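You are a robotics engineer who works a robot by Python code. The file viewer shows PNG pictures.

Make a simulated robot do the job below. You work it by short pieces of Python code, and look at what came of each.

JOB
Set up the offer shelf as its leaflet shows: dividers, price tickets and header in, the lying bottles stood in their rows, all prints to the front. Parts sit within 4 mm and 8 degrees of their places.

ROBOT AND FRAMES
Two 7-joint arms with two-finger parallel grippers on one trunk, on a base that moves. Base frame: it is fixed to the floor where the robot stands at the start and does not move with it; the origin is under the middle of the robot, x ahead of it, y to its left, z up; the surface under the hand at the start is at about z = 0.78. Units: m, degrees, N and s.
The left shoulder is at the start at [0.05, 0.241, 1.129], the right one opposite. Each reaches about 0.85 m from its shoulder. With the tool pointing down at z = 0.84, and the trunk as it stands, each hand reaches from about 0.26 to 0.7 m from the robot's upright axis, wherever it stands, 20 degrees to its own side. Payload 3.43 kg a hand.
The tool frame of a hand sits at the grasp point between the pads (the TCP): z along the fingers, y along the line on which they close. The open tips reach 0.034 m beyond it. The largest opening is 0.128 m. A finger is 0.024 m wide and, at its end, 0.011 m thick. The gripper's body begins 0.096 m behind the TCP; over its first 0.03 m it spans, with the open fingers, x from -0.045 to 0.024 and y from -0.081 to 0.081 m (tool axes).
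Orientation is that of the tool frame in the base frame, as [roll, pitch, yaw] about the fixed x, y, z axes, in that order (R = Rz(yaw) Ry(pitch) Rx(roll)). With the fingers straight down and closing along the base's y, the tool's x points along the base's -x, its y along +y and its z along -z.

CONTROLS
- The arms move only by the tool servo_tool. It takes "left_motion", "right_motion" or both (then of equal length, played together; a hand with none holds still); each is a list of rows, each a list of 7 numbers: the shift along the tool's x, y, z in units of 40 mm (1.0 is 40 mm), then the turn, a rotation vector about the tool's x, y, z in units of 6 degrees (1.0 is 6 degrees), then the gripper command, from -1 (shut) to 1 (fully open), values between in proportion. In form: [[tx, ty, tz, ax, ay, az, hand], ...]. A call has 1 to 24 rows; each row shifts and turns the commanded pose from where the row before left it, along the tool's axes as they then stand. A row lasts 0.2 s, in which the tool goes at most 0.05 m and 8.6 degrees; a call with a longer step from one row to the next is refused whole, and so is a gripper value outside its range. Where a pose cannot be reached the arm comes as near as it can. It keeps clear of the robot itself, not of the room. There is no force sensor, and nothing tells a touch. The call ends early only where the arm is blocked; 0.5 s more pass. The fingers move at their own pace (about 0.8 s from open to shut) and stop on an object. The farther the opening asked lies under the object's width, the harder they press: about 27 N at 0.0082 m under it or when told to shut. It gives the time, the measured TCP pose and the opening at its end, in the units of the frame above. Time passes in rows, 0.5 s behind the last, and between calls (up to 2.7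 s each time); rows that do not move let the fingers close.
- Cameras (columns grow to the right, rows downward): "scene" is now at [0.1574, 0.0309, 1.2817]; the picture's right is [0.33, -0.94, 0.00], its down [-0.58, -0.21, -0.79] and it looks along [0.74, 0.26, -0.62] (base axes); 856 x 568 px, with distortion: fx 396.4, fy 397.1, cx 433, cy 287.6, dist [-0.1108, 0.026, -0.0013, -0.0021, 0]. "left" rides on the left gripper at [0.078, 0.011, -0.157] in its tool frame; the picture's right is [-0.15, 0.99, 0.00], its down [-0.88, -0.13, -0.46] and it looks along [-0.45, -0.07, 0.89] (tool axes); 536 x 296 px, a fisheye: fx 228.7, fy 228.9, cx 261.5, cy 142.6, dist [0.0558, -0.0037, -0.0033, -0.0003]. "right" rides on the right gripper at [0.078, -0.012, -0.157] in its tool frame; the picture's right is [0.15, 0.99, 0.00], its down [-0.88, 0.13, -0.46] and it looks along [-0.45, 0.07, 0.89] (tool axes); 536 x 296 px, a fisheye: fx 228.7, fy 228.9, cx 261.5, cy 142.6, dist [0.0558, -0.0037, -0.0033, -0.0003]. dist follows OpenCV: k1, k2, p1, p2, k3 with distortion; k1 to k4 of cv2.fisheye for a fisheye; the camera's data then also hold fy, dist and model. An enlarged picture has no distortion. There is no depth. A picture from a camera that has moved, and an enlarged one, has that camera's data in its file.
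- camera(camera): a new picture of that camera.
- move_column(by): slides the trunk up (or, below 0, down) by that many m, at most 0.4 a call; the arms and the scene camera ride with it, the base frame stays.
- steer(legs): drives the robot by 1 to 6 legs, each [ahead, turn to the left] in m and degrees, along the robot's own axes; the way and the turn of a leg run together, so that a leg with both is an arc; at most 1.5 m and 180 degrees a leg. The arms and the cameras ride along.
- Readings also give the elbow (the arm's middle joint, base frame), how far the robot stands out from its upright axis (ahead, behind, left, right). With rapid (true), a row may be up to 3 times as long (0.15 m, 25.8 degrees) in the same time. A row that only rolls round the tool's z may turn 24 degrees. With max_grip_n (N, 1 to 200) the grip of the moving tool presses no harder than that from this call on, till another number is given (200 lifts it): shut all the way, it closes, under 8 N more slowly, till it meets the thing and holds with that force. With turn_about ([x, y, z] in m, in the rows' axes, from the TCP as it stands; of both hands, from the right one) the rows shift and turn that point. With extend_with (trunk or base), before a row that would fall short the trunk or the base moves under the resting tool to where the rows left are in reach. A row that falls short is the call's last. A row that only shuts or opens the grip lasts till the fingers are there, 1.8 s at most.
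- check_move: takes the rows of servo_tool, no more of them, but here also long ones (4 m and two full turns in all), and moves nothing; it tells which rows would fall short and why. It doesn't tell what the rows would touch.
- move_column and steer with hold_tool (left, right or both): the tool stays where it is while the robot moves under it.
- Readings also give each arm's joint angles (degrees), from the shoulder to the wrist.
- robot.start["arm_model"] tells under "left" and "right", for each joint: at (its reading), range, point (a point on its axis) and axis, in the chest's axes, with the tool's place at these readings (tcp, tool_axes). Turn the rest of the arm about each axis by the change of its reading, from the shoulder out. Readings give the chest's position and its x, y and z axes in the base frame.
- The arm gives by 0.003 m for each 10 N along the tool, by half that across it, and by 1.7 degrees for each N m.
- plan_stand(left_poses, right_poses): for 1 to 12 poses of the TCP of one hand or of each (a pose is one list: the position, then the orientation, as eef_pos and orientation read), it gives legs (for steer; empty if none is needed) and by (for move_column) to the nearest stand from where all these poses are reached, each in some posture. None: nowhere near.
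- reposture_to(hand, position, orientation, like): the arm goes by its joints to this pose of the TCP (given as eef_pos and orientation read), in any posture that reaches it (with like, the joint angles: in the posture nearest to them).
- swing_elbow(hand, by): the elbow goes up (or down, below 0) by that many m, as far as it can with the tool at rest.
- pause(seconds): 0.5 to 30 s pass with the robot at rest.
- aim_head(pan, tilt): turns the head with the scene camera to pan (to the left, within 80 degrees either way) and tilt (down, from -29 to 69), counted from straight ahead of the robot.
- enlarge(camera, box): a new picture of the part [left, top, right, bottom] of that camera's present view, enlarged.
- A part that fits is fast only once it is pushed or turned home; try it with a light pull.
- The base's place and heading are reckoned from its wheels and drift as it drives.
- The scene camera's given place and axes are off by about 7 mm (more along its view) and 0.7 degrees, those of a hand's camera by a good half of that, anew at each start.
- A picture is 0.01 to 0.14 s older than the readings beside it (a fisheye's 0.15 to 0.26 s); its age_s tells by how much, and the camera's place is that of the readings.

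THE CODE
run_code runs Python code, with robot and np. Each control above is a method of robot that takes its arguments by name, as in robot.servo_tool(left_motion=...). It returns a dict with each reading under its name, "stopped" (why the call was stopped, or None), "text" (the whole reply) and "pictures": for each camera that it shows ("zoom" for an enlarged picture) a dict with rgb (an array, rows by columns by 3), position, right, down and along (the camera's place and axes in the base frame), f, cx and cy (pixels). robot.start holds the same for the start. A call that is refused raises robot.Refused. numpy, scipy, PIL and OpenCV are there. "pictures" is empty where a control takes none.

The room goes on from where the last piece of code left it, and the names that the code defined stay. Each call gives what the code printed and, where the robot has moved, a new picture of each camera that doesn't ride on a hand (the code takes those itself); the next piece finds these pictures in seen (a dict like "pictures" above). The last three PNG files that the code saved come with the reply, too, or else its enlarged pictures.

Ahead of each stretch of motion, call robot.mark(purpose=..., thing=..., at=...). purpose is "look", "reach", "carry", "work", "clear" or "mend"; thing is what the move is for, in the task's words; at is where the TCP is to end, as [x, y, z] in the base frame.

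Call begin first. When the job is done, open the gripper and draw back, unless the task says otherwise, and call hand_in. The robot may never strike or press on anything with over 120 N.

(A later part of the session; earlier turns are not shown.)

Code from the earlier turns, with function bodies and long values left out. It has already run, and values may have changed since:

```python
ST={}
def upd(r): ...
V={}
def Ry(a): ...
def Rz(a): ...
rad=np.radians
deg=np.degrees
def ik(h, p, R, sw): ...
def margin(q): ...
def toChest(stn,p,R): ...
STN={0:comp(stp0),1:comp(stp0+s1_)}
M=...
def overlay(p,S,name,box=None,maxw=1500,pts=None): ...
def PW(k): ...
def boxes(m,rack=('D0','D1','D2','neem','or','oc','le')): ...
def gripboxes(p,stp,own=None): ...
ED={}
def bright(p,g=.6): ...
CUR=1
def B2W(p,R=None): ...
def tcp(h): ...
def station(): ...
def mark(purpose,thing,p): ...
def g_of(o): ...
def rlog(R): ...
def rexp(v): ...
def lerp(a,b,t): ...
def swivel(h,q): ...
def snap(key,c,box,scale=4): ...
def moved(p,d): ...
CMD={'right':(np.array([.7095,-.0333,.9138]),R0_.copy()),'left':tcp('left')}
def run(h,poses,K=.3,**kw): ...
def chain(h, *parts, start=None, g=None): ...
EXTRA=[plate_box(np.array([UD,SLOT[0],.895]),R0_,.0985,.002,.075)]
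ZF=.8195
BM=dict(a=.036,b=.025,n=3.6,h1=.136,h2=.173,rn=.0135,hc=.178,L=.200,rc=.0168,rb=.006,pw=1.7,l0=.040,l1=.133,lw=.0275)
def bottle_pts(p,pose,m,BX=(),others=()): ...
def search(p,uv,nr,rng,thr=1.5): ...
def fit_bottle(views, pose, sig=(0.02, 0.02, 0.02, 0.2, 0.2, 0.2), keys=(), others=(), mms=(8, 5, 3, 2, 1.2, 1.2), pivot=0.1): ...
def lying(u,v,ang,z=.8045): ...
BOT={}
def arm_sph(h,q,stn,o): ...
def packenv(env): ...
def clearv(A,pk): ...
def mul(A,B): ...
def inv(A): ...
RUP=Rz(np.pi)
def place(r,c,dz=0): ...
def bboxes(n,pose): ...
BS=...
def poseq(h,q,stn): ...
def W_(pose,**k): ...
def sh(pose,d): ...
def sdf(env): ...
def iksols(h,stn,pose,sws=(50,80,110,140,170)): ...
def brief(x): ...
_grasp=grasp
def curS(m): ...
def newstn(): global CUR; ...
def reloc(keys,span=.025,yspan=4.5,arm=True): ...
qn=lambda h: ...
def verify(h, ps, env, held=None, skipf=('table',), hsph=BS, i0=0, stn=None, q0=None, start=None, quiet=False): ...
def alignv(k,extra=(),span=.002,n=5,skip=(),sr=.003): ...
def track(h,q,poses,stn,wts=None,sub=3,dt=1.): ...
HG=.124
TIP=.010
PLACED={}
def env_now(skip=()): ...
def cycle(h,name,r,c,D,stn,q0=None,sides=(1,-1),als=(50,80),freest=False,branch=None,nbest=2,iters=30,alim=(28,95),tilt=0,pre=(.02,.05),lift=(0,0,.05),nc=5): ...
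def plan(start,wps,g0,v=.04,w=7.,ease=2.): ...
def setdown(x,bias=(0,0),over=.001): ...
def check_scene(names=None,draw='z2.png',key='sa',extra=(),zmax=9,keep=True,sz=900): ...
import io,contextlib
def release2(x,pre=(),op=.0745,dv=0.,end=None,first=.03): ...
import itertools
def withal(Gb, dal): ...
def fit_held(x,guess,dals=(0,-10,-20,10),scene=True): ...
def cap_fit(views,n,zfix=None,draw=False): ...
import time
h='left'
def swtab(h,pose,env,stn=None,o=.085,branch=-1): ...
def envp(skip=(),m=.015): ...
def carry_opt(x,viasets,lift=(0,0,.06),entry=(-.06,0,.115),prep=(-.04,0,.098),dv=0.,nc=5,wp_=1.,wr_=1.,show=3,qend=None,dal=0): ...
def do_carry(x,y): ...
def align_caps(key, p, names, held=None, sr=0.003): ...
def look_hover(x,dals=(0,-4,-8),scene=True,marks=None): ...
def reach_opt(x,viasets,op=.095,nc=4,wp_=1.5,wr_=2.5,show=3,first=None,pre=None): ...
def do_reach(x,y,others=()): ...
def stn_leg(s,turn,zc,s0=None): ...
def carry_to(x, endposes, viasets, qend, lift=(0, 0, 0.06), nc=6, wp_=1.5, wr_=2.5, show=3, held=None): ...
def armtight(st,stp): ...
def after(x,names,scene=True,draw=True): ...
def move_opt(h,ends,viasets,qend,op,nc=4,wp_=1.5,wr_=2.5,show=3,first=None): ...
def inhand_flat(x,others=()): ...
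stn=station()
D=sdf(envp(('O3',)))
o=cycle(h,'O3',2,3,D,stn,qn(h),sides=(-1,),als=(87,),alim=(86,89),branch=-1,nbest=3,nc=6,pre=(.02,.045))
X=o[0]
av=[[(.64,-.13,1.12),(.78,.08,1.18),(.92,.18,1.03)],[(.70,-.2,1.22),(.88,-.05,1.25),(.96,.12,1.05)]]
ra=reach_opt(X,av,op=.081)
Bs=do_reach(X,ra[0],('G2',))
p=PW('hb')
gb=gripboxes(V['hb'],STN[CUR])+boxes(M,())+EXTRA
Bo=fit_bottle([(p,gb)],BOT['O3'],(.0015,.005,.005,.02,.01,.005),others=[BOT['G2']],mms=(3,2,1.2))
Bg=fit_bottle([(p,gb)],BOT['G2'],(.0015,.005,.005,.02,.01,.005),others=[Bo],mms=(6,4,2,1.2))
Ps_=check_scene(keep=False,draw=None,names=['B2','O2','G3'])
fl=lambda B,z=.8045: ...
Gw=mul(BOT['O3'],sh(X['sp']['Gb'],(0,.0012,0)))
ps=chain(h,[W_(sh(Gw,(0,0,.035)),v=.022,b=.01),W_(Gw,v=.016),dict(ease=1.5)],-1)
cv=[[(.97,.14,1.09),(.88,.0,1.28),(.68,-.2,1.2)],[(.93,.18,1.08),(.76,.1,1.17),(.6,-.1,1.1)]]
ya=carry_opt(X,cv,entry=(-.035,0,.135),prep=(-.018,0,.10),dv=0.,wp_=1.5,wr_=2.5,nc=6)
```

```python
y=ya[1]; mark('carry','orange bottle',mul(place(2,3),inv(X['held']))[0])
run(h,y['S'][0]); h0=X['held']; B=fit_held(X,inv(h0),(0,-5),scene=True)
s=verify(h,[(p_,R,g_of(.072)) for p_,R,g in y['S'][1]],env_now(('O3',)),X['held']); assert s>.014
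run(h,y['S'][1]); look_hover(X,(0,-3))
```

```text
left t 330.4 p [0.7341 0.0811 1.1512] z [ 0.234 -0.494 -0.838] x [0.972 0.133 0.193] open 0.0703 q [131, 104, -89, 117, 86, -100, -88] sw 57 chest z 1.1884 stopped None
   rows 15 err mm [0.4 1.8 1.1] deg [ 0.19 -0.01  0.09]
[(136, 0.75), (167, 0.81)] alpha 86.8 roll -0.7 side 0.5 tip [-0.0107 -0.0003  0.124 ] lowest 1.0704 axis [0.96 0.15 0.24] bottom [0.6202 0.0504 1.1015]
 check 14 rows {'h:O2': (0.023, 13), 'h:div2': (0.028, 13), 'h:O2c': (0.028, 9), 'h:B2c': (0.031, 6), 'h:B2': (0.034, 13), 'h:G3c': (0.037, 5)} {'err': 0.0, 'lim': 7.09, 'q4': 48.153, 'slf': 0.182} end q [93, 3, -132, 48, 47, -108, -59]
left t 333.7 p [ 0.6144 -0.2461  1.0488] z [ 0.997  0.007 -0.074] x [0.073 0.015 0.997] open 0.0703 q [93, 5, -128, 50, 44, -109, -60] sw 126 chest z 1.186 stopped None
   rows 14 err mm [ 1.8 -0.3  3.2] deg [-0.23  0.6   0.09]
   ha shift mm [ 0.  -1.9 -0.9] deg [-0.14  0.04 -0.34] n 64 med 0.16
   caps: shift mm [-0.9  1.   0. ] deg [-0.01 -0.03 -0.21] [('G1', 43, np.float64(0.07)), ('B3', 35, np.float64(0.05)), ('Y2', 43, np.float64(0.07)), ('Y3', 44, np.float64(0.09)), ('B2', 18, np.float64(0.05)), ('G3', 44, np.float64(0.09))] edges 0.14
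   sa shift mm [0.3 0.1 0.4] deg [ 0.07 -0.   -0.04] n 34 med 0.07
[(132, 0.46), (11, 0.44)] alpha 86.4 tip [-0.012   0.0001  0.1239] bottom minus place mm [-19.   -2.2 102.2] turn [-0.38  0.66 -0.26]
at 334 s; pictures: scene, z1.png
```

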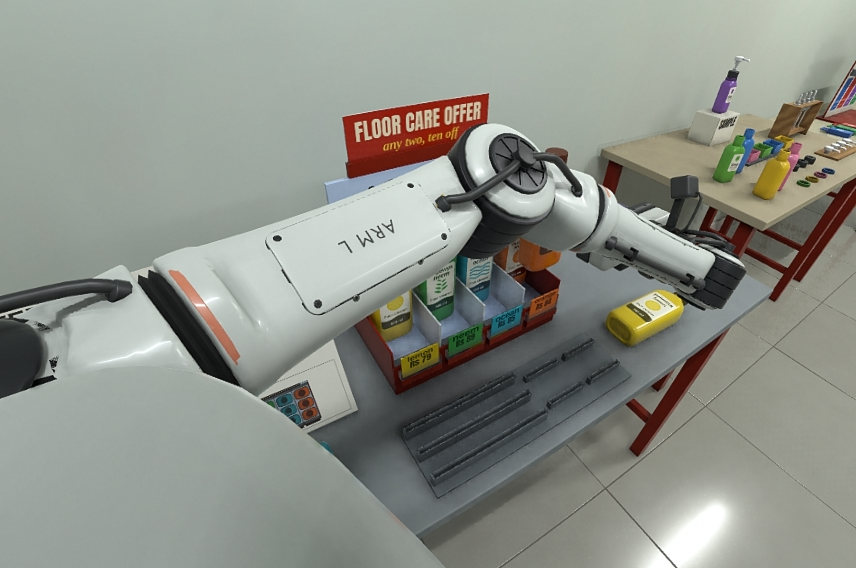

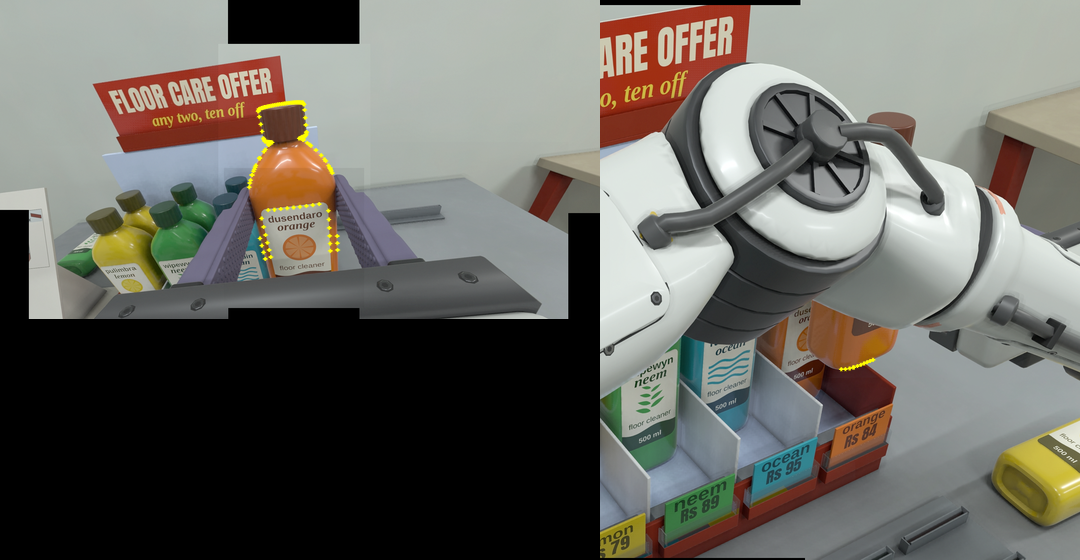

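```python
def lower_front(x,bias=0.,du=-.002,up=.045):
    h=x['h']; CMD[h]=x['tool']; P=mul(sh(place(*x['rc']),(0,bias,0)),inv(x['held'])); x['P']=P
    ps=plan(CMD[h],[W_(sh(P,(du-.002,0,.08)),b=.012,v=.014,w=1.5),W_(sh(P,(du,0,up)),v=.014)],-1,ease=1.5)
    s=verify(h,[(p,R,g_of(.072)) for p,R,g in ps],env_now((x['name'],)),x['held']); assert s>-.001; run(h,ps,K=0)
lower_front(X,-.001); look_hover(X,(0,),marks=['Y2','B3','G1','Y3','G3','B2'])
```

```text
check 6 rows {'h:sideR': (0.004, 5), 'h:div2': (0.005, 4), 'h:O2': (0.007, 5), 'h:O2c': (0.015, 5), 'h:front': (0.02, 5), 'f:O2': (0.023, 5)} {'err': 0.0, 'lim': 6.132, 'q4': 40.602, 'slf': 0.179} end q [84, 4, -127, 41, 39, -105, -59]
left t 335.8 p [ 0.6295 -0.2455  0.9908] z [ 0.998  0.007 -0.057] x [0.057 0.006 0.998] open 0.0703 q [84, 3, -129, 40, 41, -105, -58] sw 126 chest z 1.1859 stopped None
   rows 6 err mm [0.4 1.2 0.3] deg [ 0.27 -0.28  0.29]
   ha shift mm [ 1.7 -1.1 -0.6] deg [-0.14 -0.17 -0.12] n 67 med 0.39
   caps: shift mm [-0.3  0.5  0.3] deg [ 0.02  0.05 -0.11] [('Y2', 42, np.float64(0.07)), ('B3', 41, np.float64(0.06)), ('G1', 42, np.float64(0.03)), ('Y3', 43, np.float64(0.13)), ('G3', 43, np.float64(0.13)), ('B2', 43, np.float64(0.1))] edges 0.25
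   sa shift mm [0.1 0.4 0.2] deg [ 0.01  0.   -0.02] n 39 med 0.03
[(131, 0.5), (22, 0.33)] alpha 87.0 tip [-0.0111  0.      0.1241] bottom minus place mm [ 0.4 -0.2 45. ] turn [ 0.12  0.13 -0.2 ]
at 336 s; pictures: scene, z1.png
```

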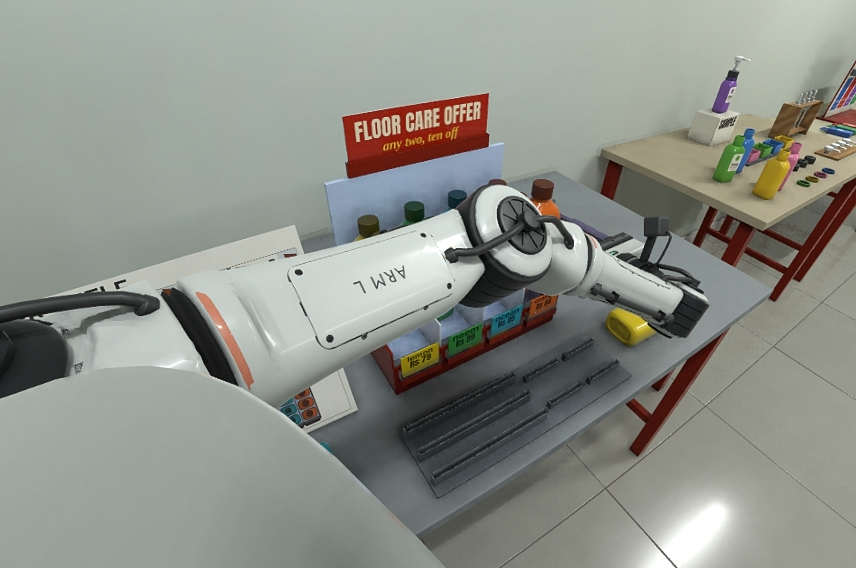

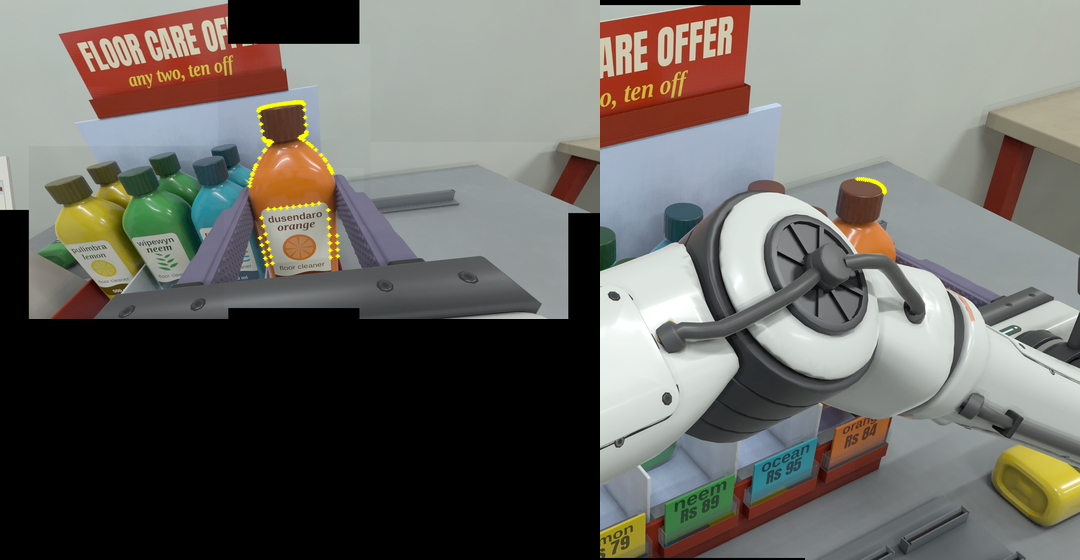

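```python
def down_to(x,bias=(0,0),up=.004,v=.012):
    h=x['h']; d=place(*x['rc'])[0]+[bias[0],bias[1],up]-x['B'][0]; p=CMD[h]; print('  down by',(d*1e3).round(1))
    ps=chain(h,[W_(sh(p,(d[0],d[1],d[2]*.3)),v=v*.8,b=.003),W_(sh(p,d),v=v),dict(ease=1.5)]); off=x['tool'][0]-p[0]
    verify(h,[(p_+off,R,g_of(.072)) for p_,R,g in ps],env_now((x['name'],)),x['held'],start=(p[0]+off,p[1])); run(h,ps,K=0)
down_to(X,(0,0)); look_hover(X,(0,),marks=['Y2','B3','G1','Y3','G3','B2'])
```

```text
down by [ -0.4   0.2 -41. ]
 check 6 rows {'h:front': (0.004, 5), 'h:sideR': (0.004, 5), 'h:O2': (0.004, 0), 'h:div2': (0.005, 5), 'h:O2c': (0.013, 1), 'f:O2': (0.019, 3)} {'err': 0.0, 'lim': 10.595, 'q4': 30.38, 'slf': 0.163} end q [76, 1, -125, 30, 35, -101, -59]
left t 337.4 p [ 0.6298 -0.2449  0.9477] z [ 0.998  0.009 -0.056] x [0.056 0.006 0.998] open 0.0703 q [75, -1, -124, 27, 33, -100, -60] sw 120 chest z 1.1876 stopped None
   rows 6 err mm [ 1.2  1.6 -1.8] deg [ 0.3  -0.38  0.39]
   ha shift mm [ 0.4 -1.9  2.1] deg [-0.15 -0.03 -0.3 ] n 63 med 0.14
   caps: shift mm [ 0.2 -0.3  1.5] deg [-0.22 -0.18 -0.02] [('Y2', 40, np.float64(0.24)), ('B3', 38, np.float64(0.19)), ('G1', 40, np.float64(0.17)), ('Y3', 43, np.float64(0.49)), ('G3', 43, np.float64(0.53)), ('B2', 43, np.float64(0.51))] edges 0.19
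   sa shift mm [0.1 0.4 0.3] deg [-0.01  0.01 -0.01] n 30 med 0.06
[(110, 0.99), (102, 0.37)] alpha 85.7 tip [-0.0107  0.0022  0.1259] bottom minus place mm [ 3.5 -2.2  3.9] turn [-1.14 -1.27  2.79]
at 337 s; pictures: scene, z1.png
```

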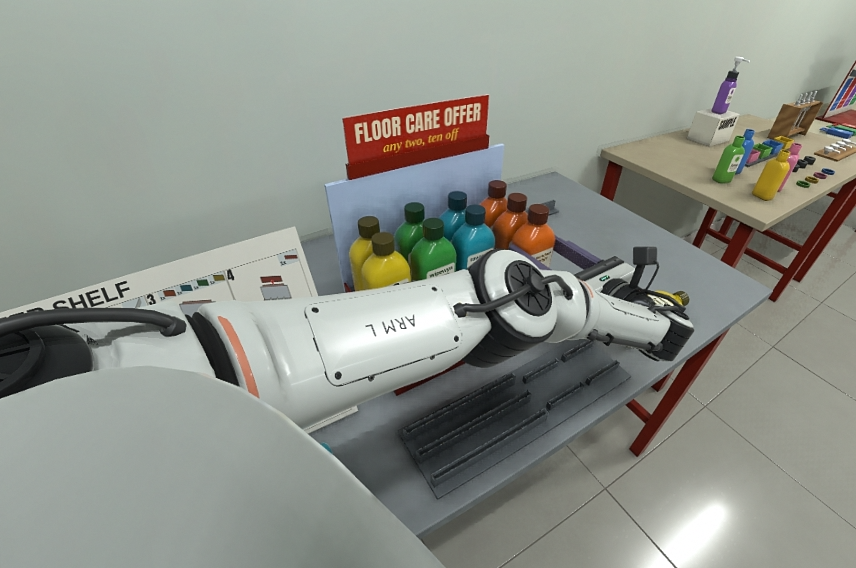

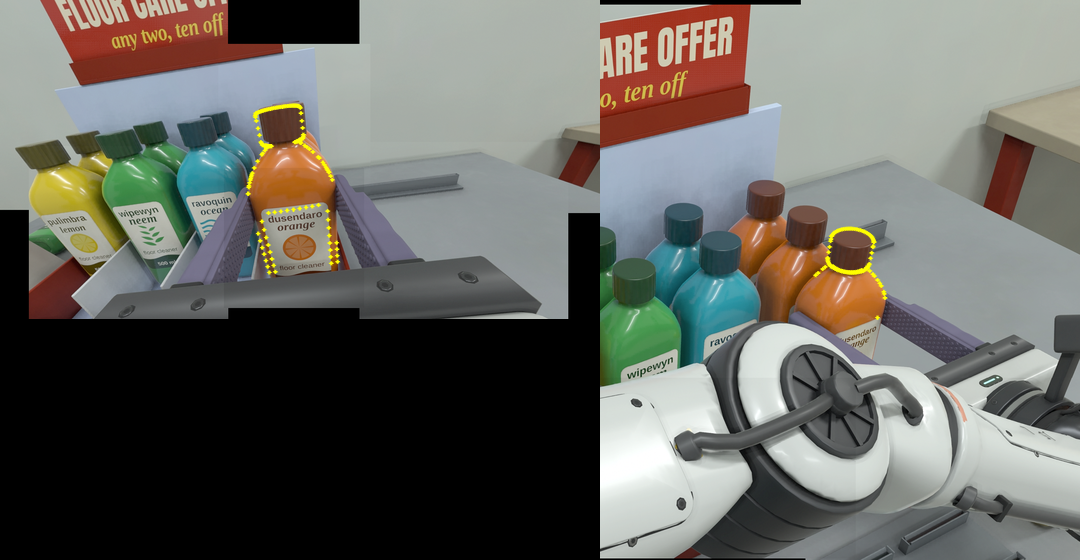

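```python
Gk=_grasp('body',86.9,-1,0,.1247,.0112); heldk=inv(Gk); print((Gk[0]+Gk[1][:,2]*.034).round(4))
p0=PW('ha'); marks=['Y2','B3','G1','Y3','G3','B2']
for d0 in ((0,0,0),(0,-.001,.001),(.001,0,-.001)):
    pm=moved(p0,np.r_[d0,0,0,0]); pm['tool']=(p0['tool'][0]+d0,p0['tool'][1]); q_=align_caps('ha',pm,marks,mul(pm['tool'],heldk)); q_=align_caps('ha',q_,marks,mul(q_['tool'],heldk))
    Bk=mul(q_['tool'],heldk); print('   ->',((Bk[0]-place(2,3)[0])*1e3).round(1),deg(rlog(Bk[1]@RUP.T)).round(2))
ab=armtight(V['sa']['st'],STN[CUR]); Psn=alignv('sa',[b for q in BOT.values() for b in bboxes('n',q).values()]+ab); bxn=boxes(M,())+EXTRA+ab
PLACED['O3']=(2,3); sv=BOT['O3']; BOT['O3']=place(2,3)
for z in (.002,.004,.006): print(z,cap_fit([(Psn,bxn)],'O3',ZF+z-.0007))
print([(n,cap_fit([(Psn,bxn)],n,ZF-.0007)[0].tolist()) for n in ('O2','B2','O1','G3')])
del PLACED['O3']; BOT['O3']=sv
```

```text
[-0.0112  0.      0.1241]
   caps: shift mm [ 0.1 -3.2  1.9] deg [-0.05 -0.43  0.13] [('Y2', 36, np.float64(0.3)), ('B3', 39, np.float64(0.59)), ('G1', 39, np.float64(0.4)), ('Y3', 37, np.float64(0.54)), ('G3', 42, np.float64(0.6)), ('B2', 41, np.float64(0.41))] edges 0.4
   caps: shift mm [ 0.1 -0.3  1.8] deg [-0.25  0.28 -0.01] [('Y2', 33, np.float64(0.26)), ('B3', 38, np.float64(0.22)), ('G1', 38, np.float64(0.28)), ('Y3', 37, np.float64(0.36)), ('G3', 43, np.float64(0.51)), ('B2', 43, np.float64(0.52))] edges 0.1
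   -> [-0.1 -3.9  5.9] [-0.59 -0.07  0.64]
   caps: shift mm [-0.1 -2.4  2.9] deg [-0.32 -0.09  0.1 ] [('Y2', 33, np.float64(0.27)), ('B3', 38, np.float64(0.21)), ('G1', 38, np.float64(0.28)), ('Y3', 37, np.float64(0.34)), ('G3', 42, np.float64(0.47)), ('B2', 43, np.float64(0.45))] edges 0.14
   caps: shift mm [ 1.   0.8 -0. ] deg [-0.04 -0.06 -0.29] [('Y2', 38, np.float64(0.22)), ('B3', 39, np.float64(0.35)), ('G1', 40, np.float64(0.21)), ('Y3', 41, np.float64(0.43)), ('G3', 42, np.float64(0.43)), ('B2', 43, np.float64(0.44))] edges 0.2
   -> [ 0.6 -3.4  6.1] [-0.66 -0.06  0.34]
   caps: shift mm [1.4 1.1 0.6] deg [0.03 0.45 0.1 ] [('Y2', 10, np.float64(0.55)), ('B3', 10, np.float64(0.4)), ('Y3', 4, np.float64(0.1)), ('G3', 12, np.float64(0.33)), ('B2', 16, np.float64(0.79))] edges 0.32
   caps: shift mm [0.3 0.1 0.4] deg [-0.06  0.19  0.08] [('Y2', 7, np.float64(0.47)), ('B3', 11, np.float64(0.38)), ('Y3', 4, np.float64(0.08)), ('G3', 12, np.float64(0.3)), ('B2', 15, np.float64(0.74))] edges 0.3
   -> [0.8 1.3 2. ] [-0.31  0.72  0.71]
   sa shift mm [0.1 0.4 0.3] deg [-0.01  0.01 -0.01] n 30 med 0.06
0.002 (array([ 3.3, -3. ,  1.3]), [41])
0.004 (array([ 0.6, -0.1,  3.3]), [41])
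0.006 (array([-2.1,  2.8,  5.3]), [41])
[('O2', [-0.9, -1.3, -0.7]), ('B2', [-0.7, 2.9, -0.7]), ('O1', [0.4, -2.3, -0.7]), ('G3', [-2.9, -0.2, -0.7])]
at 337 s; pictures: none, as the robot has not moved
```

```python
X['held']=heldk; old=V['ha']; look_hover(X,(0,),marks=marks); print(np.abs(old['rgb'].astype(float)-V['ha']['rgb']).mean(),tcp(h)[0])
```

```text
ha shift mm [ 0.4 -1.9  2. ] deg [-0.14 -0.03 -0.28] n 63 med 0.15
   caps: shift mm [ 0.2 -0.3  1.7] deg [-0.25 -0.15 -0.01] [('Y2', 40, np.float64(0.29)), ('B3', 38, np.float64(0.21)), ('G1', 40, np.float64(0.21)), ('Y3', 42, np.float64(0.49)), ('G3', 42, np.float64(0.49)), ('B2', 43, np.float64(0.49))] edges 0.22
   sa shift mm [0.1 0.4 0.3] deg [-0.01  0.02 -0.01] n 30 med 0.07
[(105, 0.87), (103, 0.35)] alpha 85.7 tip [-0.0107  0.0022  0.1259] bottom minus place mm [ 3.6 -2.5  4. ] turn [-1.21 -1.32  2.86]
3.6376705620490006 [ 0.6298 -0.2449  0.9477]
at 337 s; pictures: z1.png
```

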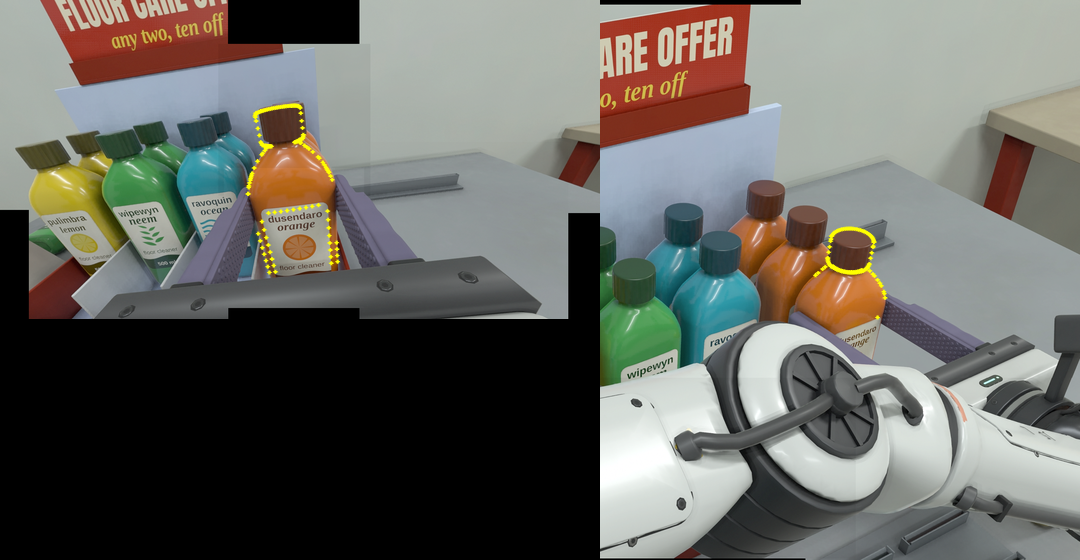

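```python
def cap_res(q,key,names,held=None):
    gb=gripboxes(V[key],STN[CUR])+boxes(M,())+EXTRA; out=[]; n_=0
    for n in names:
        B=(np.r_[BOT[n][0][:2],ZF-.0007],RUP); oth=[BOT[m] for m in PLACED if m!=n]+([] if held is None else [held]); fp,uv,nr=bottle_pts(q,B,BM,gb,oth); k=fp(BM)[:,2]>BM['hc']+.002
        if k.sum()<8: continue
        ppm=q['f']/((B[0]+[0,0,.19]-q['position'])@q['along'])/1e3; e,ok=search(q,uv[k],nr[k],max(3,1.5*ppm)); r=np.abs(((uv[k]-e)*nr[k]).sum(1))/ppm; r[~ok]=1.; out.append(np.minimum(r,1.))
    return np.concatenate(out).mean()
def align_multi(key,names,held,n=14,seed_=0):
    p0=PW(key); rs=np.random.RandomState(seed_); out=[]
    for i in range(n):
        d0=np.r_[rs.randn(3)*.002,rs.randn(3)*.002]*(i>0); pm=moved(p0,d0); t,R=p0['tool']; pm['tool']=(pm['position']+rexp(d0[3:])@(t-p0['position']),rexp(d0[3:])@R)
        with contextlib.redirect_stdout(io.StringIO()):
            q_=align_caps(key,pm,names,None if held is None else mul(pm['tool'],held)); q_=align_caps(key,q_,names,None if held is None else mul(q_['tool'],held))
        out.append((cap_res(q_,key,names,None if held is None else mul(q_['tool'],held)),q_))
    out.sort(key=lambda z:z[0]); return out
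out=align_multi('ha',marks,heldk)
for sc,q_ in out[:7]: Bk=mul(q_['tool'],heldk); print(round(sc,3),((Bk[0]-place(2,3)[0])*1e3).round(1),deg(rlog(Bk[1]@RUP.T)).round(2),((q_['tool'][0]-tcp(h)[0])*1e3).round(1))
q_=out[0][1]; gb=gripboxes(V['ha'],STN[CUR])
overlay(bright(q_,.8),{k:curS(M)[k] for k in ED['ha']},'z1.png',[0,100,900,560],1200,pts=np.vstack([bottle_pts(q_,sh(BOT[n],(0,0,-.0007)),BM,gb,[BOT[m] for m in PLACED if m!=n]+[mul(q_['tool'],heldk)])[1] for n in marks]+[bottle_pts(q_,mul(q_['tool'],heldk),BM,gb)[1]]))
```

```text
0.419 [ 0.7 -3.3  6.1] [-0.66 -0.08  0.31] [ 0.9 -2.6  3.8]
0.423 [ 0.7 -3.   5.8] [-0.64 -0.16  0.26] [ 0.8 -2.3  3.5]
0.425 [ 1.  -3.   5.7] [-0.61 -0.21  0.27] [ 0.9 -2.3  3.3]
0.456 [-0.6 -1.8  5.8] [-0.39  0.32  0.25] [ 0.5 -1.7  3.6]
0.469 [5.4 1.9 5.5] [-0.49  0.14  0.38] [6.1 2.3 3.3]
0.473 [-0.2 -4.1  6. ] [-0.59 -0.05  0.71] [ 0.1 -3.7  3.7]
0.524 [5.8 1.9 5. ] [-0.35  0.    0.45] [6.2 1.9 2.8]
at 337 s; pictures: z1.png
```

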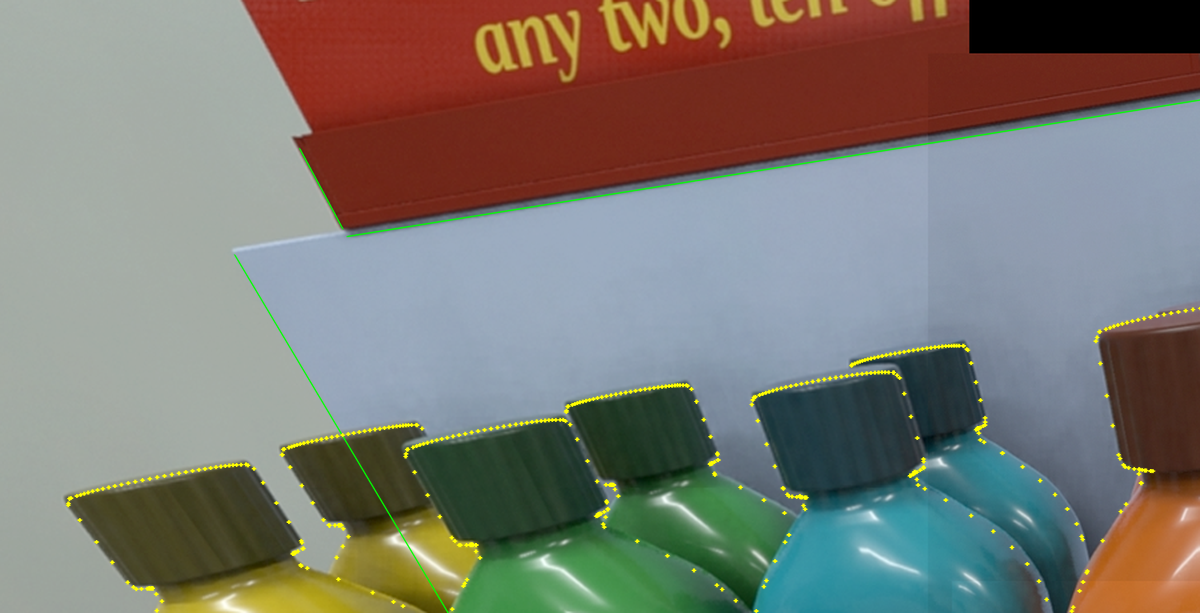

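```python
X['held']=heldk; X['B']=(place(2,3)[0]+[.0006,-.0002,.004],RUP)
release2(X,setdown(X,bias=(.0003,0),over=.0006),op=.085,end=sh(CMD[h],(-.06,-.002,.06)))
vs=after(X,['O3'],draw=True); BOT['O3']=(BOT['O3'][0],RUP)
stn=station(); env=env_now(('G2',)); print(stn)
for al in (88,92,96,100):
    for sd in (-1,): print(al,sd,swtab(h,mul(BOT['G2'],_grasp('body',al,sd,0,HG,TIP)),env,o=.09))
```

```text
set down by mm [-0.3  0.2 -4. ]
left t 338.3 p [ 0.63   -0.246   0.9444] z [ 0.999  0.004 -0.052] x [0.052 0.006 0.999] open 0.0703 q [74, -1, -124, 26, 33, -100, -60] sw 120 chest z 1.1875 stopped None
   rows 2 err mm [ 1.7  0.3 -0.5] deg [ 0.26 -0.59  0.09]
left t 341.3 p [ 0.5664 -0.2477  1.0102] z [ 0.998  0.012 -0.054] x [0.054 0.006 0.999] open 0.0852 q [83, -2, -120, 39, 34, -112, -62] sw 117 chest z 1.1897 stopped None
   rows 8 err mm [-2.3  0.9  0.7] deg [ 0.28 -0.48  0.59]
   ha shift mm [0.9 0.7 1. ] deg [-0.13  0.09 -0.09] n 122 med 0.18
   caps: shift mm [ 0.2 -0.   0.1] deg [-0.    0.01  0.01] [('G1', 41, np.float64(0.03)), ('B3', 41, np.float64(0.09)), ('Y2', 44, np.float64(0.05)), ('O1', 41, np.float64(0.13)), ('Y3', 44, np.float64(0.06)), ('B2', 44, np.float64(0.1)), ('G3', 44, np.float64(0.07)), ('O2', 42, np.float64(0.18))] edges 0.2
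   sa shift mm [0.3 0.6 0.3] deg [-0.01  0.02 -0.03] n 64 med 0.05
   O3 off mm [ 0.5  1.2 -0.6] yaw 0.5 (152, 0.32)]
   cap O3 [ 0.8  1.1 -0.7] [44]
[  0.1421   0.3046 -76.7958   1.1897]
88 -1 ['80:-1/m4 q1 -10', '90:5/m5 q1 -13', '100:12/m5 q1 -15', '110:19/m4 q1 -14', '120:24/m3 q1 -7', '130:29/m2 q1 16', '140:34/m0 q1 67']
92 -1 ['80:-7/m11 q1 -32', '90:2/m12 q1 -39', '100:12/m12 q1 -48', '110:21/m6 q1 -59', '120:30/m10 q1 103', '130:39/m8 q1 72', '140:46/m6 q1 23', '150:51/m2 q1 -12']
96 -1 ['80:-14/m16 q1 -41', '90:-1/m15 q1 -50', '100:10/m14 q1 118', '110:22/m17 q1 105', '120:32/m16 q1 87', '130:40/m14 q1 63', '140:47/m11 q1 33', '150:53/m7 q1 6', '160:57/m2 q1 165']
100 -1 ['80:-17/m18 q1 -47', '90:-3/m18 q1 123', '100:7/m20 q1 112', '110:18/m23 q1 98', '120:29/m22 q1 81', '130:38/m20 q1 61', '140:46/m16 q1 37', '150:50/m12 q1 13', '160:54/m5 q1 -6']
at 341 s; pictures: scene, z1.png
```

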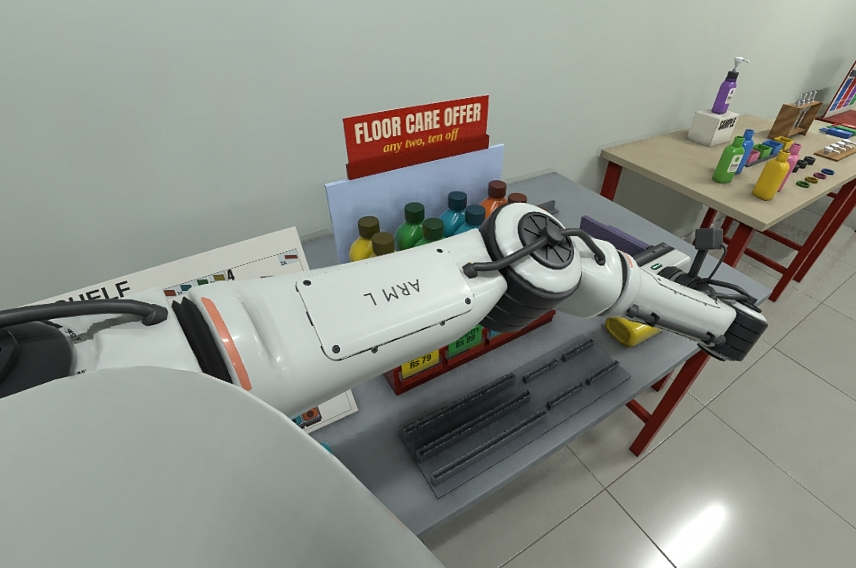

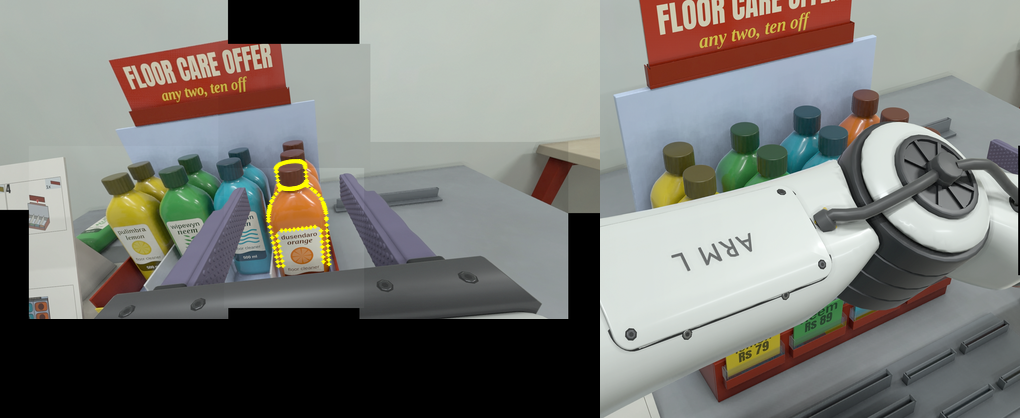

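```python
def pose_score2(h,stn_,P_,pk,o,sws=range(60,165,15)):
    br=-1 if h=='left' else 1; best=(-99,)
    for sw in sws:
        for q in ik(h,*toChest(stn_,*P_),sw):
            if q[5]*br<15: continue
            m=min(margin(q),q[3]-12,abs(q[5])-10)
            if m<0: continue
            A,sc_=arm_sph(h,q,stn_,o); c=min(clearv(A[44:],pk).min(),sc_-.02); sc=min(m,25)+min(c-.03,0)*600
            if sc>best[0]: best=(sc,m,c,sw,q)
    return best
save=dict(BOT); pkG=packenv(env_now(('G2',))); BOT['G2']=place(2,1); pkB=packenv(env_now(('B1',))); pkY=packenv(env_now(('Y1',))); BOT.update(save)
def cyc_score(h,st_,name,rc,pk,als,sds=(-1,1),pick=True):
    out=[]
    for al in als:
        for sd in sds:
            G_=_grasp('body',al,sd,0,HG,TIP); ps_=[mul(sh(place(*rc),d),G_) for d in ((0,0,0),(-.02,0,.1))]+([mul(BOT[name],G_),sh(mul(BOT[name],G_),(0,0,.06))] if pick else []); w=99
            for P_ in ps_:
                w=min(w,pose_score2(h,st_,P_,pk,.08)[0])
                if w<0: break
            out.append((round(w,1),al,sd))
    return max(out)
rows=[]; t0=time.time()
for u,v,b,zc in itertools.product((.06,.10,.14),(-.16,-.08,0,.08),(-30,-15,0,15),(1.12,1.19)):
    st_=(u,v,b,zc); g=cyc_score('left',st_,'G2',(2,1),pkG,(93,),(-1,),False)
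    if g[0]<5: continue
    y_=cyc_score('right',st_,'Y1',(2,0),pkY,(55,70,85),(-1,))
    if y_[0]<5: continue
    b_=cyc_score('left',st_,'B1',(2,2),pkB,(55,70,85),(-1,)); rows.append((min(g[0],y_[0],b_[0]),st_,g,b_,y_))
rows.sort(key=lambda z:-z[0]); print(round(time.time()-t0))
for r_ in rows[:16]: print([r_[1]]+[tuple(float(a) for a in z) for z in r_[2:]])
```

```text
9
[(0.06, -0.16, 15, 1.12), (25.0, 93.0, -1.0), (21.4, 85.0, -1.0), (22.1, 55.0, -1.0)]
[(0.06, -0.16, 15, 1.19), (25.0, 93.0, -1.0), (21.0, 85.0, -1.0), (21.5, 55.0, -1.0)]
[(0.1, -0.16, 15, 1.12), (24.5, 93.0, -1.0), (21.1, 70.0, -1.0), (20.0, 55.0, -1.0)]
[(0.06, -0.08, 0, 1.12), (23.7, 93.0, -1.0), (22.6, 55.0, -1.0), (19.6, 55.0, -1.0)]
[(0.1, -0.16, 15, 1.19), (25.0, 93.0, -1.0), (23.1, 85.0, -1.0), (19.0, 55.0, -1.0)]
[(0.06, -0.08, 0, 1.19), (25.0, 93.0, -1.0), (21.9, 55.0, -1.0), (17.9, 55.0, -1.0)]
[(0.1, -0.08, 0, 1.19), (20.4, 93.0, -1.0), (21.4, 55.0, -1.0), (17.7, 55.0, -1.0)]
[(0.1, -0.08, 0, 1.12), (16.7, 93.0, -1.0), (21.1, 55.0, -1.0), (19.5, 55.0, -1.0)]
[(0.14, -0.16, 15, 1.19), (16.7, 93.0, -1.0), (20.9, 55.0, -1.0), (16.7, 55.0, -1.0)]
[(0.06, 0, -15, 1.12), (11.1, 93.0, -1.0), (23.7, 55.0, -1.0), (17.0, 55.0, -1.0)]
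[(0.14, -0.16, 15, 1.12), (10.7, 93.0, -1.0), (21.7, 55.0, -1.0), (16.8, 55.0, -1.0)]
[(0.06, 0, -15, 1.19), (14.2, 93.0, -1.0), (22.0, 55.0, -1.0), (9.7, 85.0, -1.0)]
[(0.06, 0.08, -15, 1.19), (14.6, 93.0, -1.0), (9.8, 55.0, -1.0), (8.6, 85.0, -1.0)]
[(0.1, 0, -15, 1.12), (8.3, 93.0, -1.0), (20.3, 55.0, -1.0), (17.9, 55.0, -1.0)]
[(0.1, 0.08, -15, 1.19), (8.0, 93.0, -1.0), (9.7, 55.0, -1.0), (10.5, 85.0, -1.0)]
[(0.06, 0, 0, 1.12), (21.5, 93.0, -1.0), (7.6, 70.0, -1.0), (25.0, 55.0, -1.0)]
at 341 s; pictures: none, as the robot has not moved
```

```python
G1=_grasp('body',93,-1,0,HG,TIP); Gw=mul(BOT['G2'],G1); pre=sh(Gw,-Gw[1][:,2]*.02+[0,0,.045])
qe=[q for q in ik(h,*toChest(stn,*Gw),125) if q[5]<0 and margin(q)>0]; print([q.round() for q in qe]); qe=max(qe,key=lambda q:q[0])
X=dict(h='left',name='G2',rc=(2,1),side=-1,par=np.array([rad(93.)]),sp=dict(Gb=G1,keys={0:Gw}),ig=0)
ya=move_opt(h,[pre,Gw],[[(.68,-.22,1.17),(.82,-.12,1.26),(.95,.1,1.07)],[(.62,-.13,1.08),(.78,.11,1.15),(.94,.22,1.04)]],qe,.095)
for y in ya: verify(h,plan(pre,[W_(Gw,v=.022)],g_of(.095),ease=1.5),env_now(('G2',)),q0=y['qe'],start=pre)
```

```text
[array([  85.,   96., -121.,   45.,  117.,  -62., -161.])]
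 plan 6.37 {'clr': (0.015, 5, 2), 'slf': 0.172, 'lim': 13, 'q4': 28, 'key': 0.1, 'nul': 2} [24] [[0.68, -0.27, 1.18], [0.81, -0.19, 1.25], [0.93, -0.05, 1.16], [0.98, 0.13, 1.03], [0.96, 0.33, 0.89]] sw 96
 check 24 rows {'f:G2': (0.033, 23), 'f:hin': (0.043, 7), 'leaf': (0.044, 23), 'f:O3c': (0.044, 2), 'f:G2c': (0.053, 23), 'hin': (0.058, 13)} {'err': 0.0, 'lim': 3.406, 'q4': 31.487, 'slf': 0.167} end q [113, 105, -114, 51, 86, -82, -155]
 plan 6.39 {'clr': (0.015, 5, 2), 'slf': 0.172, 'lim': 13, 'q4': 31, 'key': 0.1, 'nul': 2} [24] [[0.69, -0.26, 1.18], [0.81, -0.18, 1.25], [0.93, -0.04, 1.15], [0.98, 0.13, 1.03], [0.96, 0.33, 0.89]] sw 95
 check 24 rows {'f:G2': (0.033, 23), 'f:hin': (0.041, 7), 'leaf': (0.043, 23), 'f:O3c': (0.043, 2), 'f:G2c': (0.053, 23), 'hin': (0.058, 13)} {'err': 0.0, 'lim': 3.396, 'q4': 33.676, 'slf': 0.167} end q [114, 105, -115, 51, 85, -82, -155]
 check 5 rows {'leaf': (0.029, 4), 'wall': (0.081, 4), 'table': (0.143, 4), 'f:leaffoot': (0.155, 4), 'f:wall': (0.171, 2), 'leaffoot': (0.179, 4)} {'err': 0.0, 'lim': 12.65, 'q4': 45.179, 'slf': 0.325} end q [103, 98, -133, 45, 109, -65, -159]
 check 5 rows {'leaf': (0.029, 4), 'wall': (0.081, 4), 'table': (0.143, 4), 'f:leaffoot': (0.155, 4), 'f:wall': (0.171, 2), 'leaffoot': (0.179, 4)} {'err': 0.0, 'lim': 12.708, 'q4': 45.179, 'slf': 0.325} end q [104, 98, -133, 45, 109, -65, -159]
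at 341 s; pictures: none, as the robot has not moved
```

```python
Bs=do_reach(X,ya[0]); BOT['G2']=fl(Bs); Gw=mul(BOT['G2'],G1); CMD[h]=lerp(CMD[h],tcp(h),.4)
ps=chain(h,[W_(Gw,v=.02),dict(ease=1.5)],-1); s=verify(h,[(p_,R,g_of(.095)) for p_,R,g in ps],env_now(('G2',))); assert s>.012 and np.linalg.norm(Bs[0][:2]-[.8425,.3273])<.012
run(h,ps); inhand_flat(X)
stn=station(); G_=Rz(rad(stn[2])); res=[]
for (x_,y_,z_),yaw,pit in (((.43,.24,1.11),25,30),((.45,.2,1.11),40,35)):
    Rr=Rz(rad(yaw))@Ry(rad(-pit))@np.array([[1,0,0],[0,-1,0],[0,0,-1.]]); Pt=(np.r_[stn[:2],0]+G_@[x_,y_,z_],G_@Rr)
    c=[q for q in iksols(h,stn,Pt,range(60,140,10)) if q[5]<0 and q[0]>20]; qe=max(c,key=margin); print(Pt[0],qe.round(),margin(qe))
    res+=carry_to(X,[Pt],[[(.94,.22,1.08),(.76,.14,1.17),(.6,.03,1.13)]],qe,nc=4)
```

```text
left t 346.5 p [0.9628 0.3282 0.8956] z [ 0.065  0.005 -0.998] x [ 0.998 -0.001  0.065] open 0.0951 q [101, 105, -107, 54, 90, -80, -154] sw 95 chest z 1.1859 stopped None
   rows 24 err mm [-1.4  1.3  2.2] deg [ 0.3  -0.7   0.13]
 bottle bottom [0.8428 0.328  0.8027] cap [1.0318 0.3267 0.8018] axis [ 1.    -0.007 -0.005] label [0.005 0.001 1.   ] [(149, 0.21)]
  seen minus known mm [ 0.3  0.3 -2.4] yaw [-0.04  0.27 -0.2 ]
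 check 6 rows {'leaf': (0.027, 4), 'wall': (0.081, 4), 'table': (0.143, 4), 'f:leaffoot': (0.155, 5), 'f:wall': (0.171, 5), 'leaffoot': (0.179, 4)} {'err': 0.0, 'lim': 12.632, 'q4': 45.638, 'slf': 0.324} end q [101, 99, -130, 46, 109, -66, -159]
left t 349.6 p [0.9669 0.3295 0.8293] z [ 0.058 -0.002 -0.998] x [ 0.998 -0.003  0.058] open 0.0701 q [105, 98, -135, 45, 110, -64, -160] sw 118 chest z 1.1937 stopped None
   rows 6 err mm [1.3 2.3 0.8] deg [-0.1 -0.3  0.2]
  alpha 93.4 tip [-0.0093  0.0002  0.1258] opening 0.0701
[ 0.4742 -0.0577  1.11  ] [122.  52. -99. 128.  86. -96. -82.] 15.866361893986323
 plan 4.79 {'clr': (0.016, 0, 2), 'slf': 0.104, 'lim': 12, 'q4': 50, 'key': 0.07, 'nul': 2} [23] [111, 53, -87, 128, 82, -102, -83]
   [[0.97, 0.33, 0.89], [0.96, 0.24, 1.04], [0.91, 0.16, 1.17], [0.72, 0.1, 1.17], [0.6, 0.01, 1.13], [0.47, -0.06, 1.11]] lean [90, 88, 81, 73, 69, 66, 65, 64]
 check 23 rows {'h:leaf': (0.04, 11), 'h:hin': (0.041, 14), 'f:hin': (0.051, 12), 'h:back': (0.075, 12), 'leaf': (0.076, 4), 'h:holder': (0.077, 13)} {'err': 0.0, 'lim': 9.839, 'q4': 44.886, 'slf': 0.139} end q [109, 53, -85, 128, 82, -104, -83]
[ 0.4398 -0.0863  1.11  ] [ 133.   32. -114.  120.   91.  -91.  -61.] 23.6901621334452
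 plan 5.4 {'clr': (0.017, 0, 2), 'slf': 0.109, 'lim': 10, 'q4': 49, 'key': 0.15, 'nul': 7} [24] [117, 37, -97, 120, 83, -105, -62]
   [[0.97, 0.33, 0.89], [0.98, 0.22, 1.05], [0.89, 0.15, 1.17], [0.72, 0.1, 1.15], [0.58, -0.01, 1.12], [0.44, -0.09, 1.11]] lean [90, 89, 85, 79, 74, 72, 68, 61]
 check 24 rows {'h:leaf': (0.042, 10), 'h:hin': (0.042, 14), 'f:hin': (0.048, 12), 'h:holder': (0.06, 14), 'f:leaf': (0.061, 14), 'h:back': (0.062, 13)} {'err': 0.0, 'lim': 7.63, 'q4': 44.853, 'slf': 0.139} end q [118, 36, -99, 120, 84, -104, -61]
at 350 s; pictures: scene, z1.png
```

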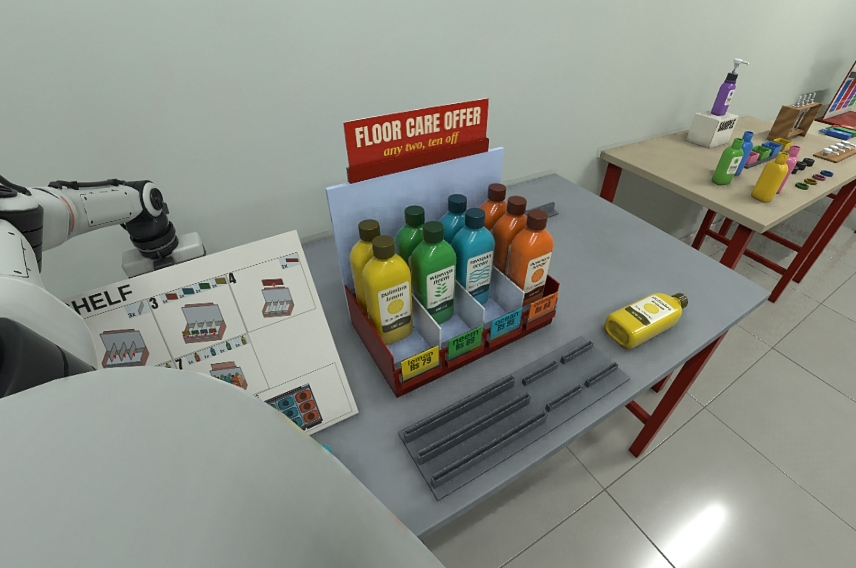

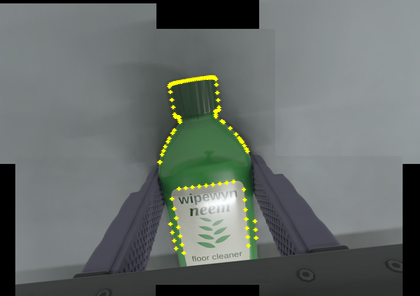

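```python
y=res[0]; qT=track(h,qn(h),sum(y['S'],[]),stn)[-1][0]
LEGS=[(.15,-22.),(.255,0.),(0.,103.)]
def ride2(legs,ql,held,qr,skip=()):
    pk=packenv(env_now(skip)); s0_=station(); w=(9,); body=9
    for leg in legs:
        for t in np.linspace(0,1,13):
            st_=stn_leg(leg[0]*t,leg[1]*t,s0_[3],s0_); A=np.vstack([arm_sph('left',ql,st_,.072)[0],arm_sph('right',qr,st_,.086)[0]])
            if held is not None: t_,Rb=mul(poseq('left',ql,st_),held); A=np.vstack([A,np.c_[t_+BS[:,:3]@Rb.T,BS[:,3]]])
            d=clearv(A,pk); w=min(w,(round(d.min(),3),pk[0][d.argmin()],leg,round(t,2)))
            Cn=np.array([(.1,.205),(.1,-.205),(-.2,.205),(-.2,-.205)])@Rz(rad(st_[2]))[:2,:2].T+st_[:2]; body=min(body,.403-Cn[:,0].max())
        s0_=np.array(stn_leg(*leg,s0_[3],s0_))
    return w,round(body,3),s0_.round(3)
print(ride2(LEGS,qT,X['held'],qn('right'),('G2',)))
sF=tuple(ride2(LEGS,qT,X['held'],qn('right'),('G2',))[2])
print(cyc_score('left',sF,'G2',(2,1),pkG,(93,),(-1,),False),cyc_score('left',sF,'B1',(2,2),pkB,(55,70,85),(-1,)),cyc_score('right',sF,'Y1',(2,0),pkY,(55,70,85),(-1,)))
P=mul(place(2,1),inv(X['held'])); print(pose_score2(h,sF,sh(P,(-.02,0,.1)),pkG,.072),pose_score2(h,sF,P,pkG,.072),poseq(h,qT,sF)[0])
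```

```text
((np.float64(0.057), 'O3c', (0.0, 103.0), np.float64(0.5)), np.float64(0.022), array([ 0.109, -0.096,  4.212,  1.194]))
(np.float64(23.0), 93, -1) (np.float64(19.7), 55, -1) (np.float64(19.1), 55, -1)
(np.float64(22.91144571419072), np.float64(22.91144571419072), np.float64(0.0365416603371069), 60, array([ 49.9501,  14.4045, -87.708 , 114.9041, -42.5151, -92.0886, -98.6453])) (25, np.float64(30.890797326737612), np.float64(0.04763941408886324), 60, array([ 43.4806,  13.8039, -92.1434,  98.5064, -50.8057, -84.1092, -84.4682])) [0.5202 0.1749 1.1103]
at 350 s; pictures: none, as the robot has not moved
```

```python
LEGS=[(.12,-18.),(.30,0.),(-.025,98.)]; print(ride2(LEGS,qT,X['held'],qn('right'),('G2',)))
do_carry(X,y); assert abs(ST['left_opening']-.0703)<.0015
w_=ride2(LEGS,qn(h),inv(withal(inv(X['held']),-8)),qn('right'),('G2',)); print(w_); assert w_[0][0]>.03
r=upd(robot.steer(legs=[list(l) for l in LEGS])); print(r['stopped']); newstn(); print(station())
r=upd(robot.aim_head(pan=-5,tilt=36))
s1=station(); c_=B2W(ST['chest position'])[:2]; a_=rad(w_[2][2]+1-s1[2]); STN[CUR][:2]=Rz(a_)[:2,:2]@(STN[CUR][:2]-c_)+c_; STN[CUR][2]+=a_; print(station())
snap('sa','scene',[150,60,720,480],3); reloc(['sa'],.03,4.,arm=False)
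overlay(PW('sa'),curS(M),'z1.png',None,900)
```

```text
((np.float64(0.051), 'O3c', (-0.025, 98.0), np.float64(0.5)), np.float64(0.031), array([ 0.109, -0.095,  3.212,  1.194]))
left t 355.3 p [ 0.4751 -0.0572  1.1104] z [ 0.311 -0.394 -0.865] x [ 0.532 -0.683  0.502] open 0.0701 q [107, 53, -82, 128, 82, -105, -84] sw 89 chest z 1.1915 stopped None
   rows 23 err mm [0.9 0.5 0.4] deg [ 0.03 -0.2  -0.2 ]
((np.float64(0.048), 'O3c', (-0.025, 98.0), np.float64(0.5)), np.float64(0.031), array([ 0.108, -0.097,  3.204,  1.192]))
None
[ 0.1071 -0.0942  5.0933  1.1931]
[ 0.1071 -0.0943  4.204   1.1931]
  sa n 373 med 0.14 e [ 0.   0.   0.2  0.1  0.4 -0. ]
 reloc shift mm [3.4 7.1] deg -2.28 station [ 0.1105 -0.0872  1.9267  1.1931]
at 364 s; pictures: scene, z1.png
```

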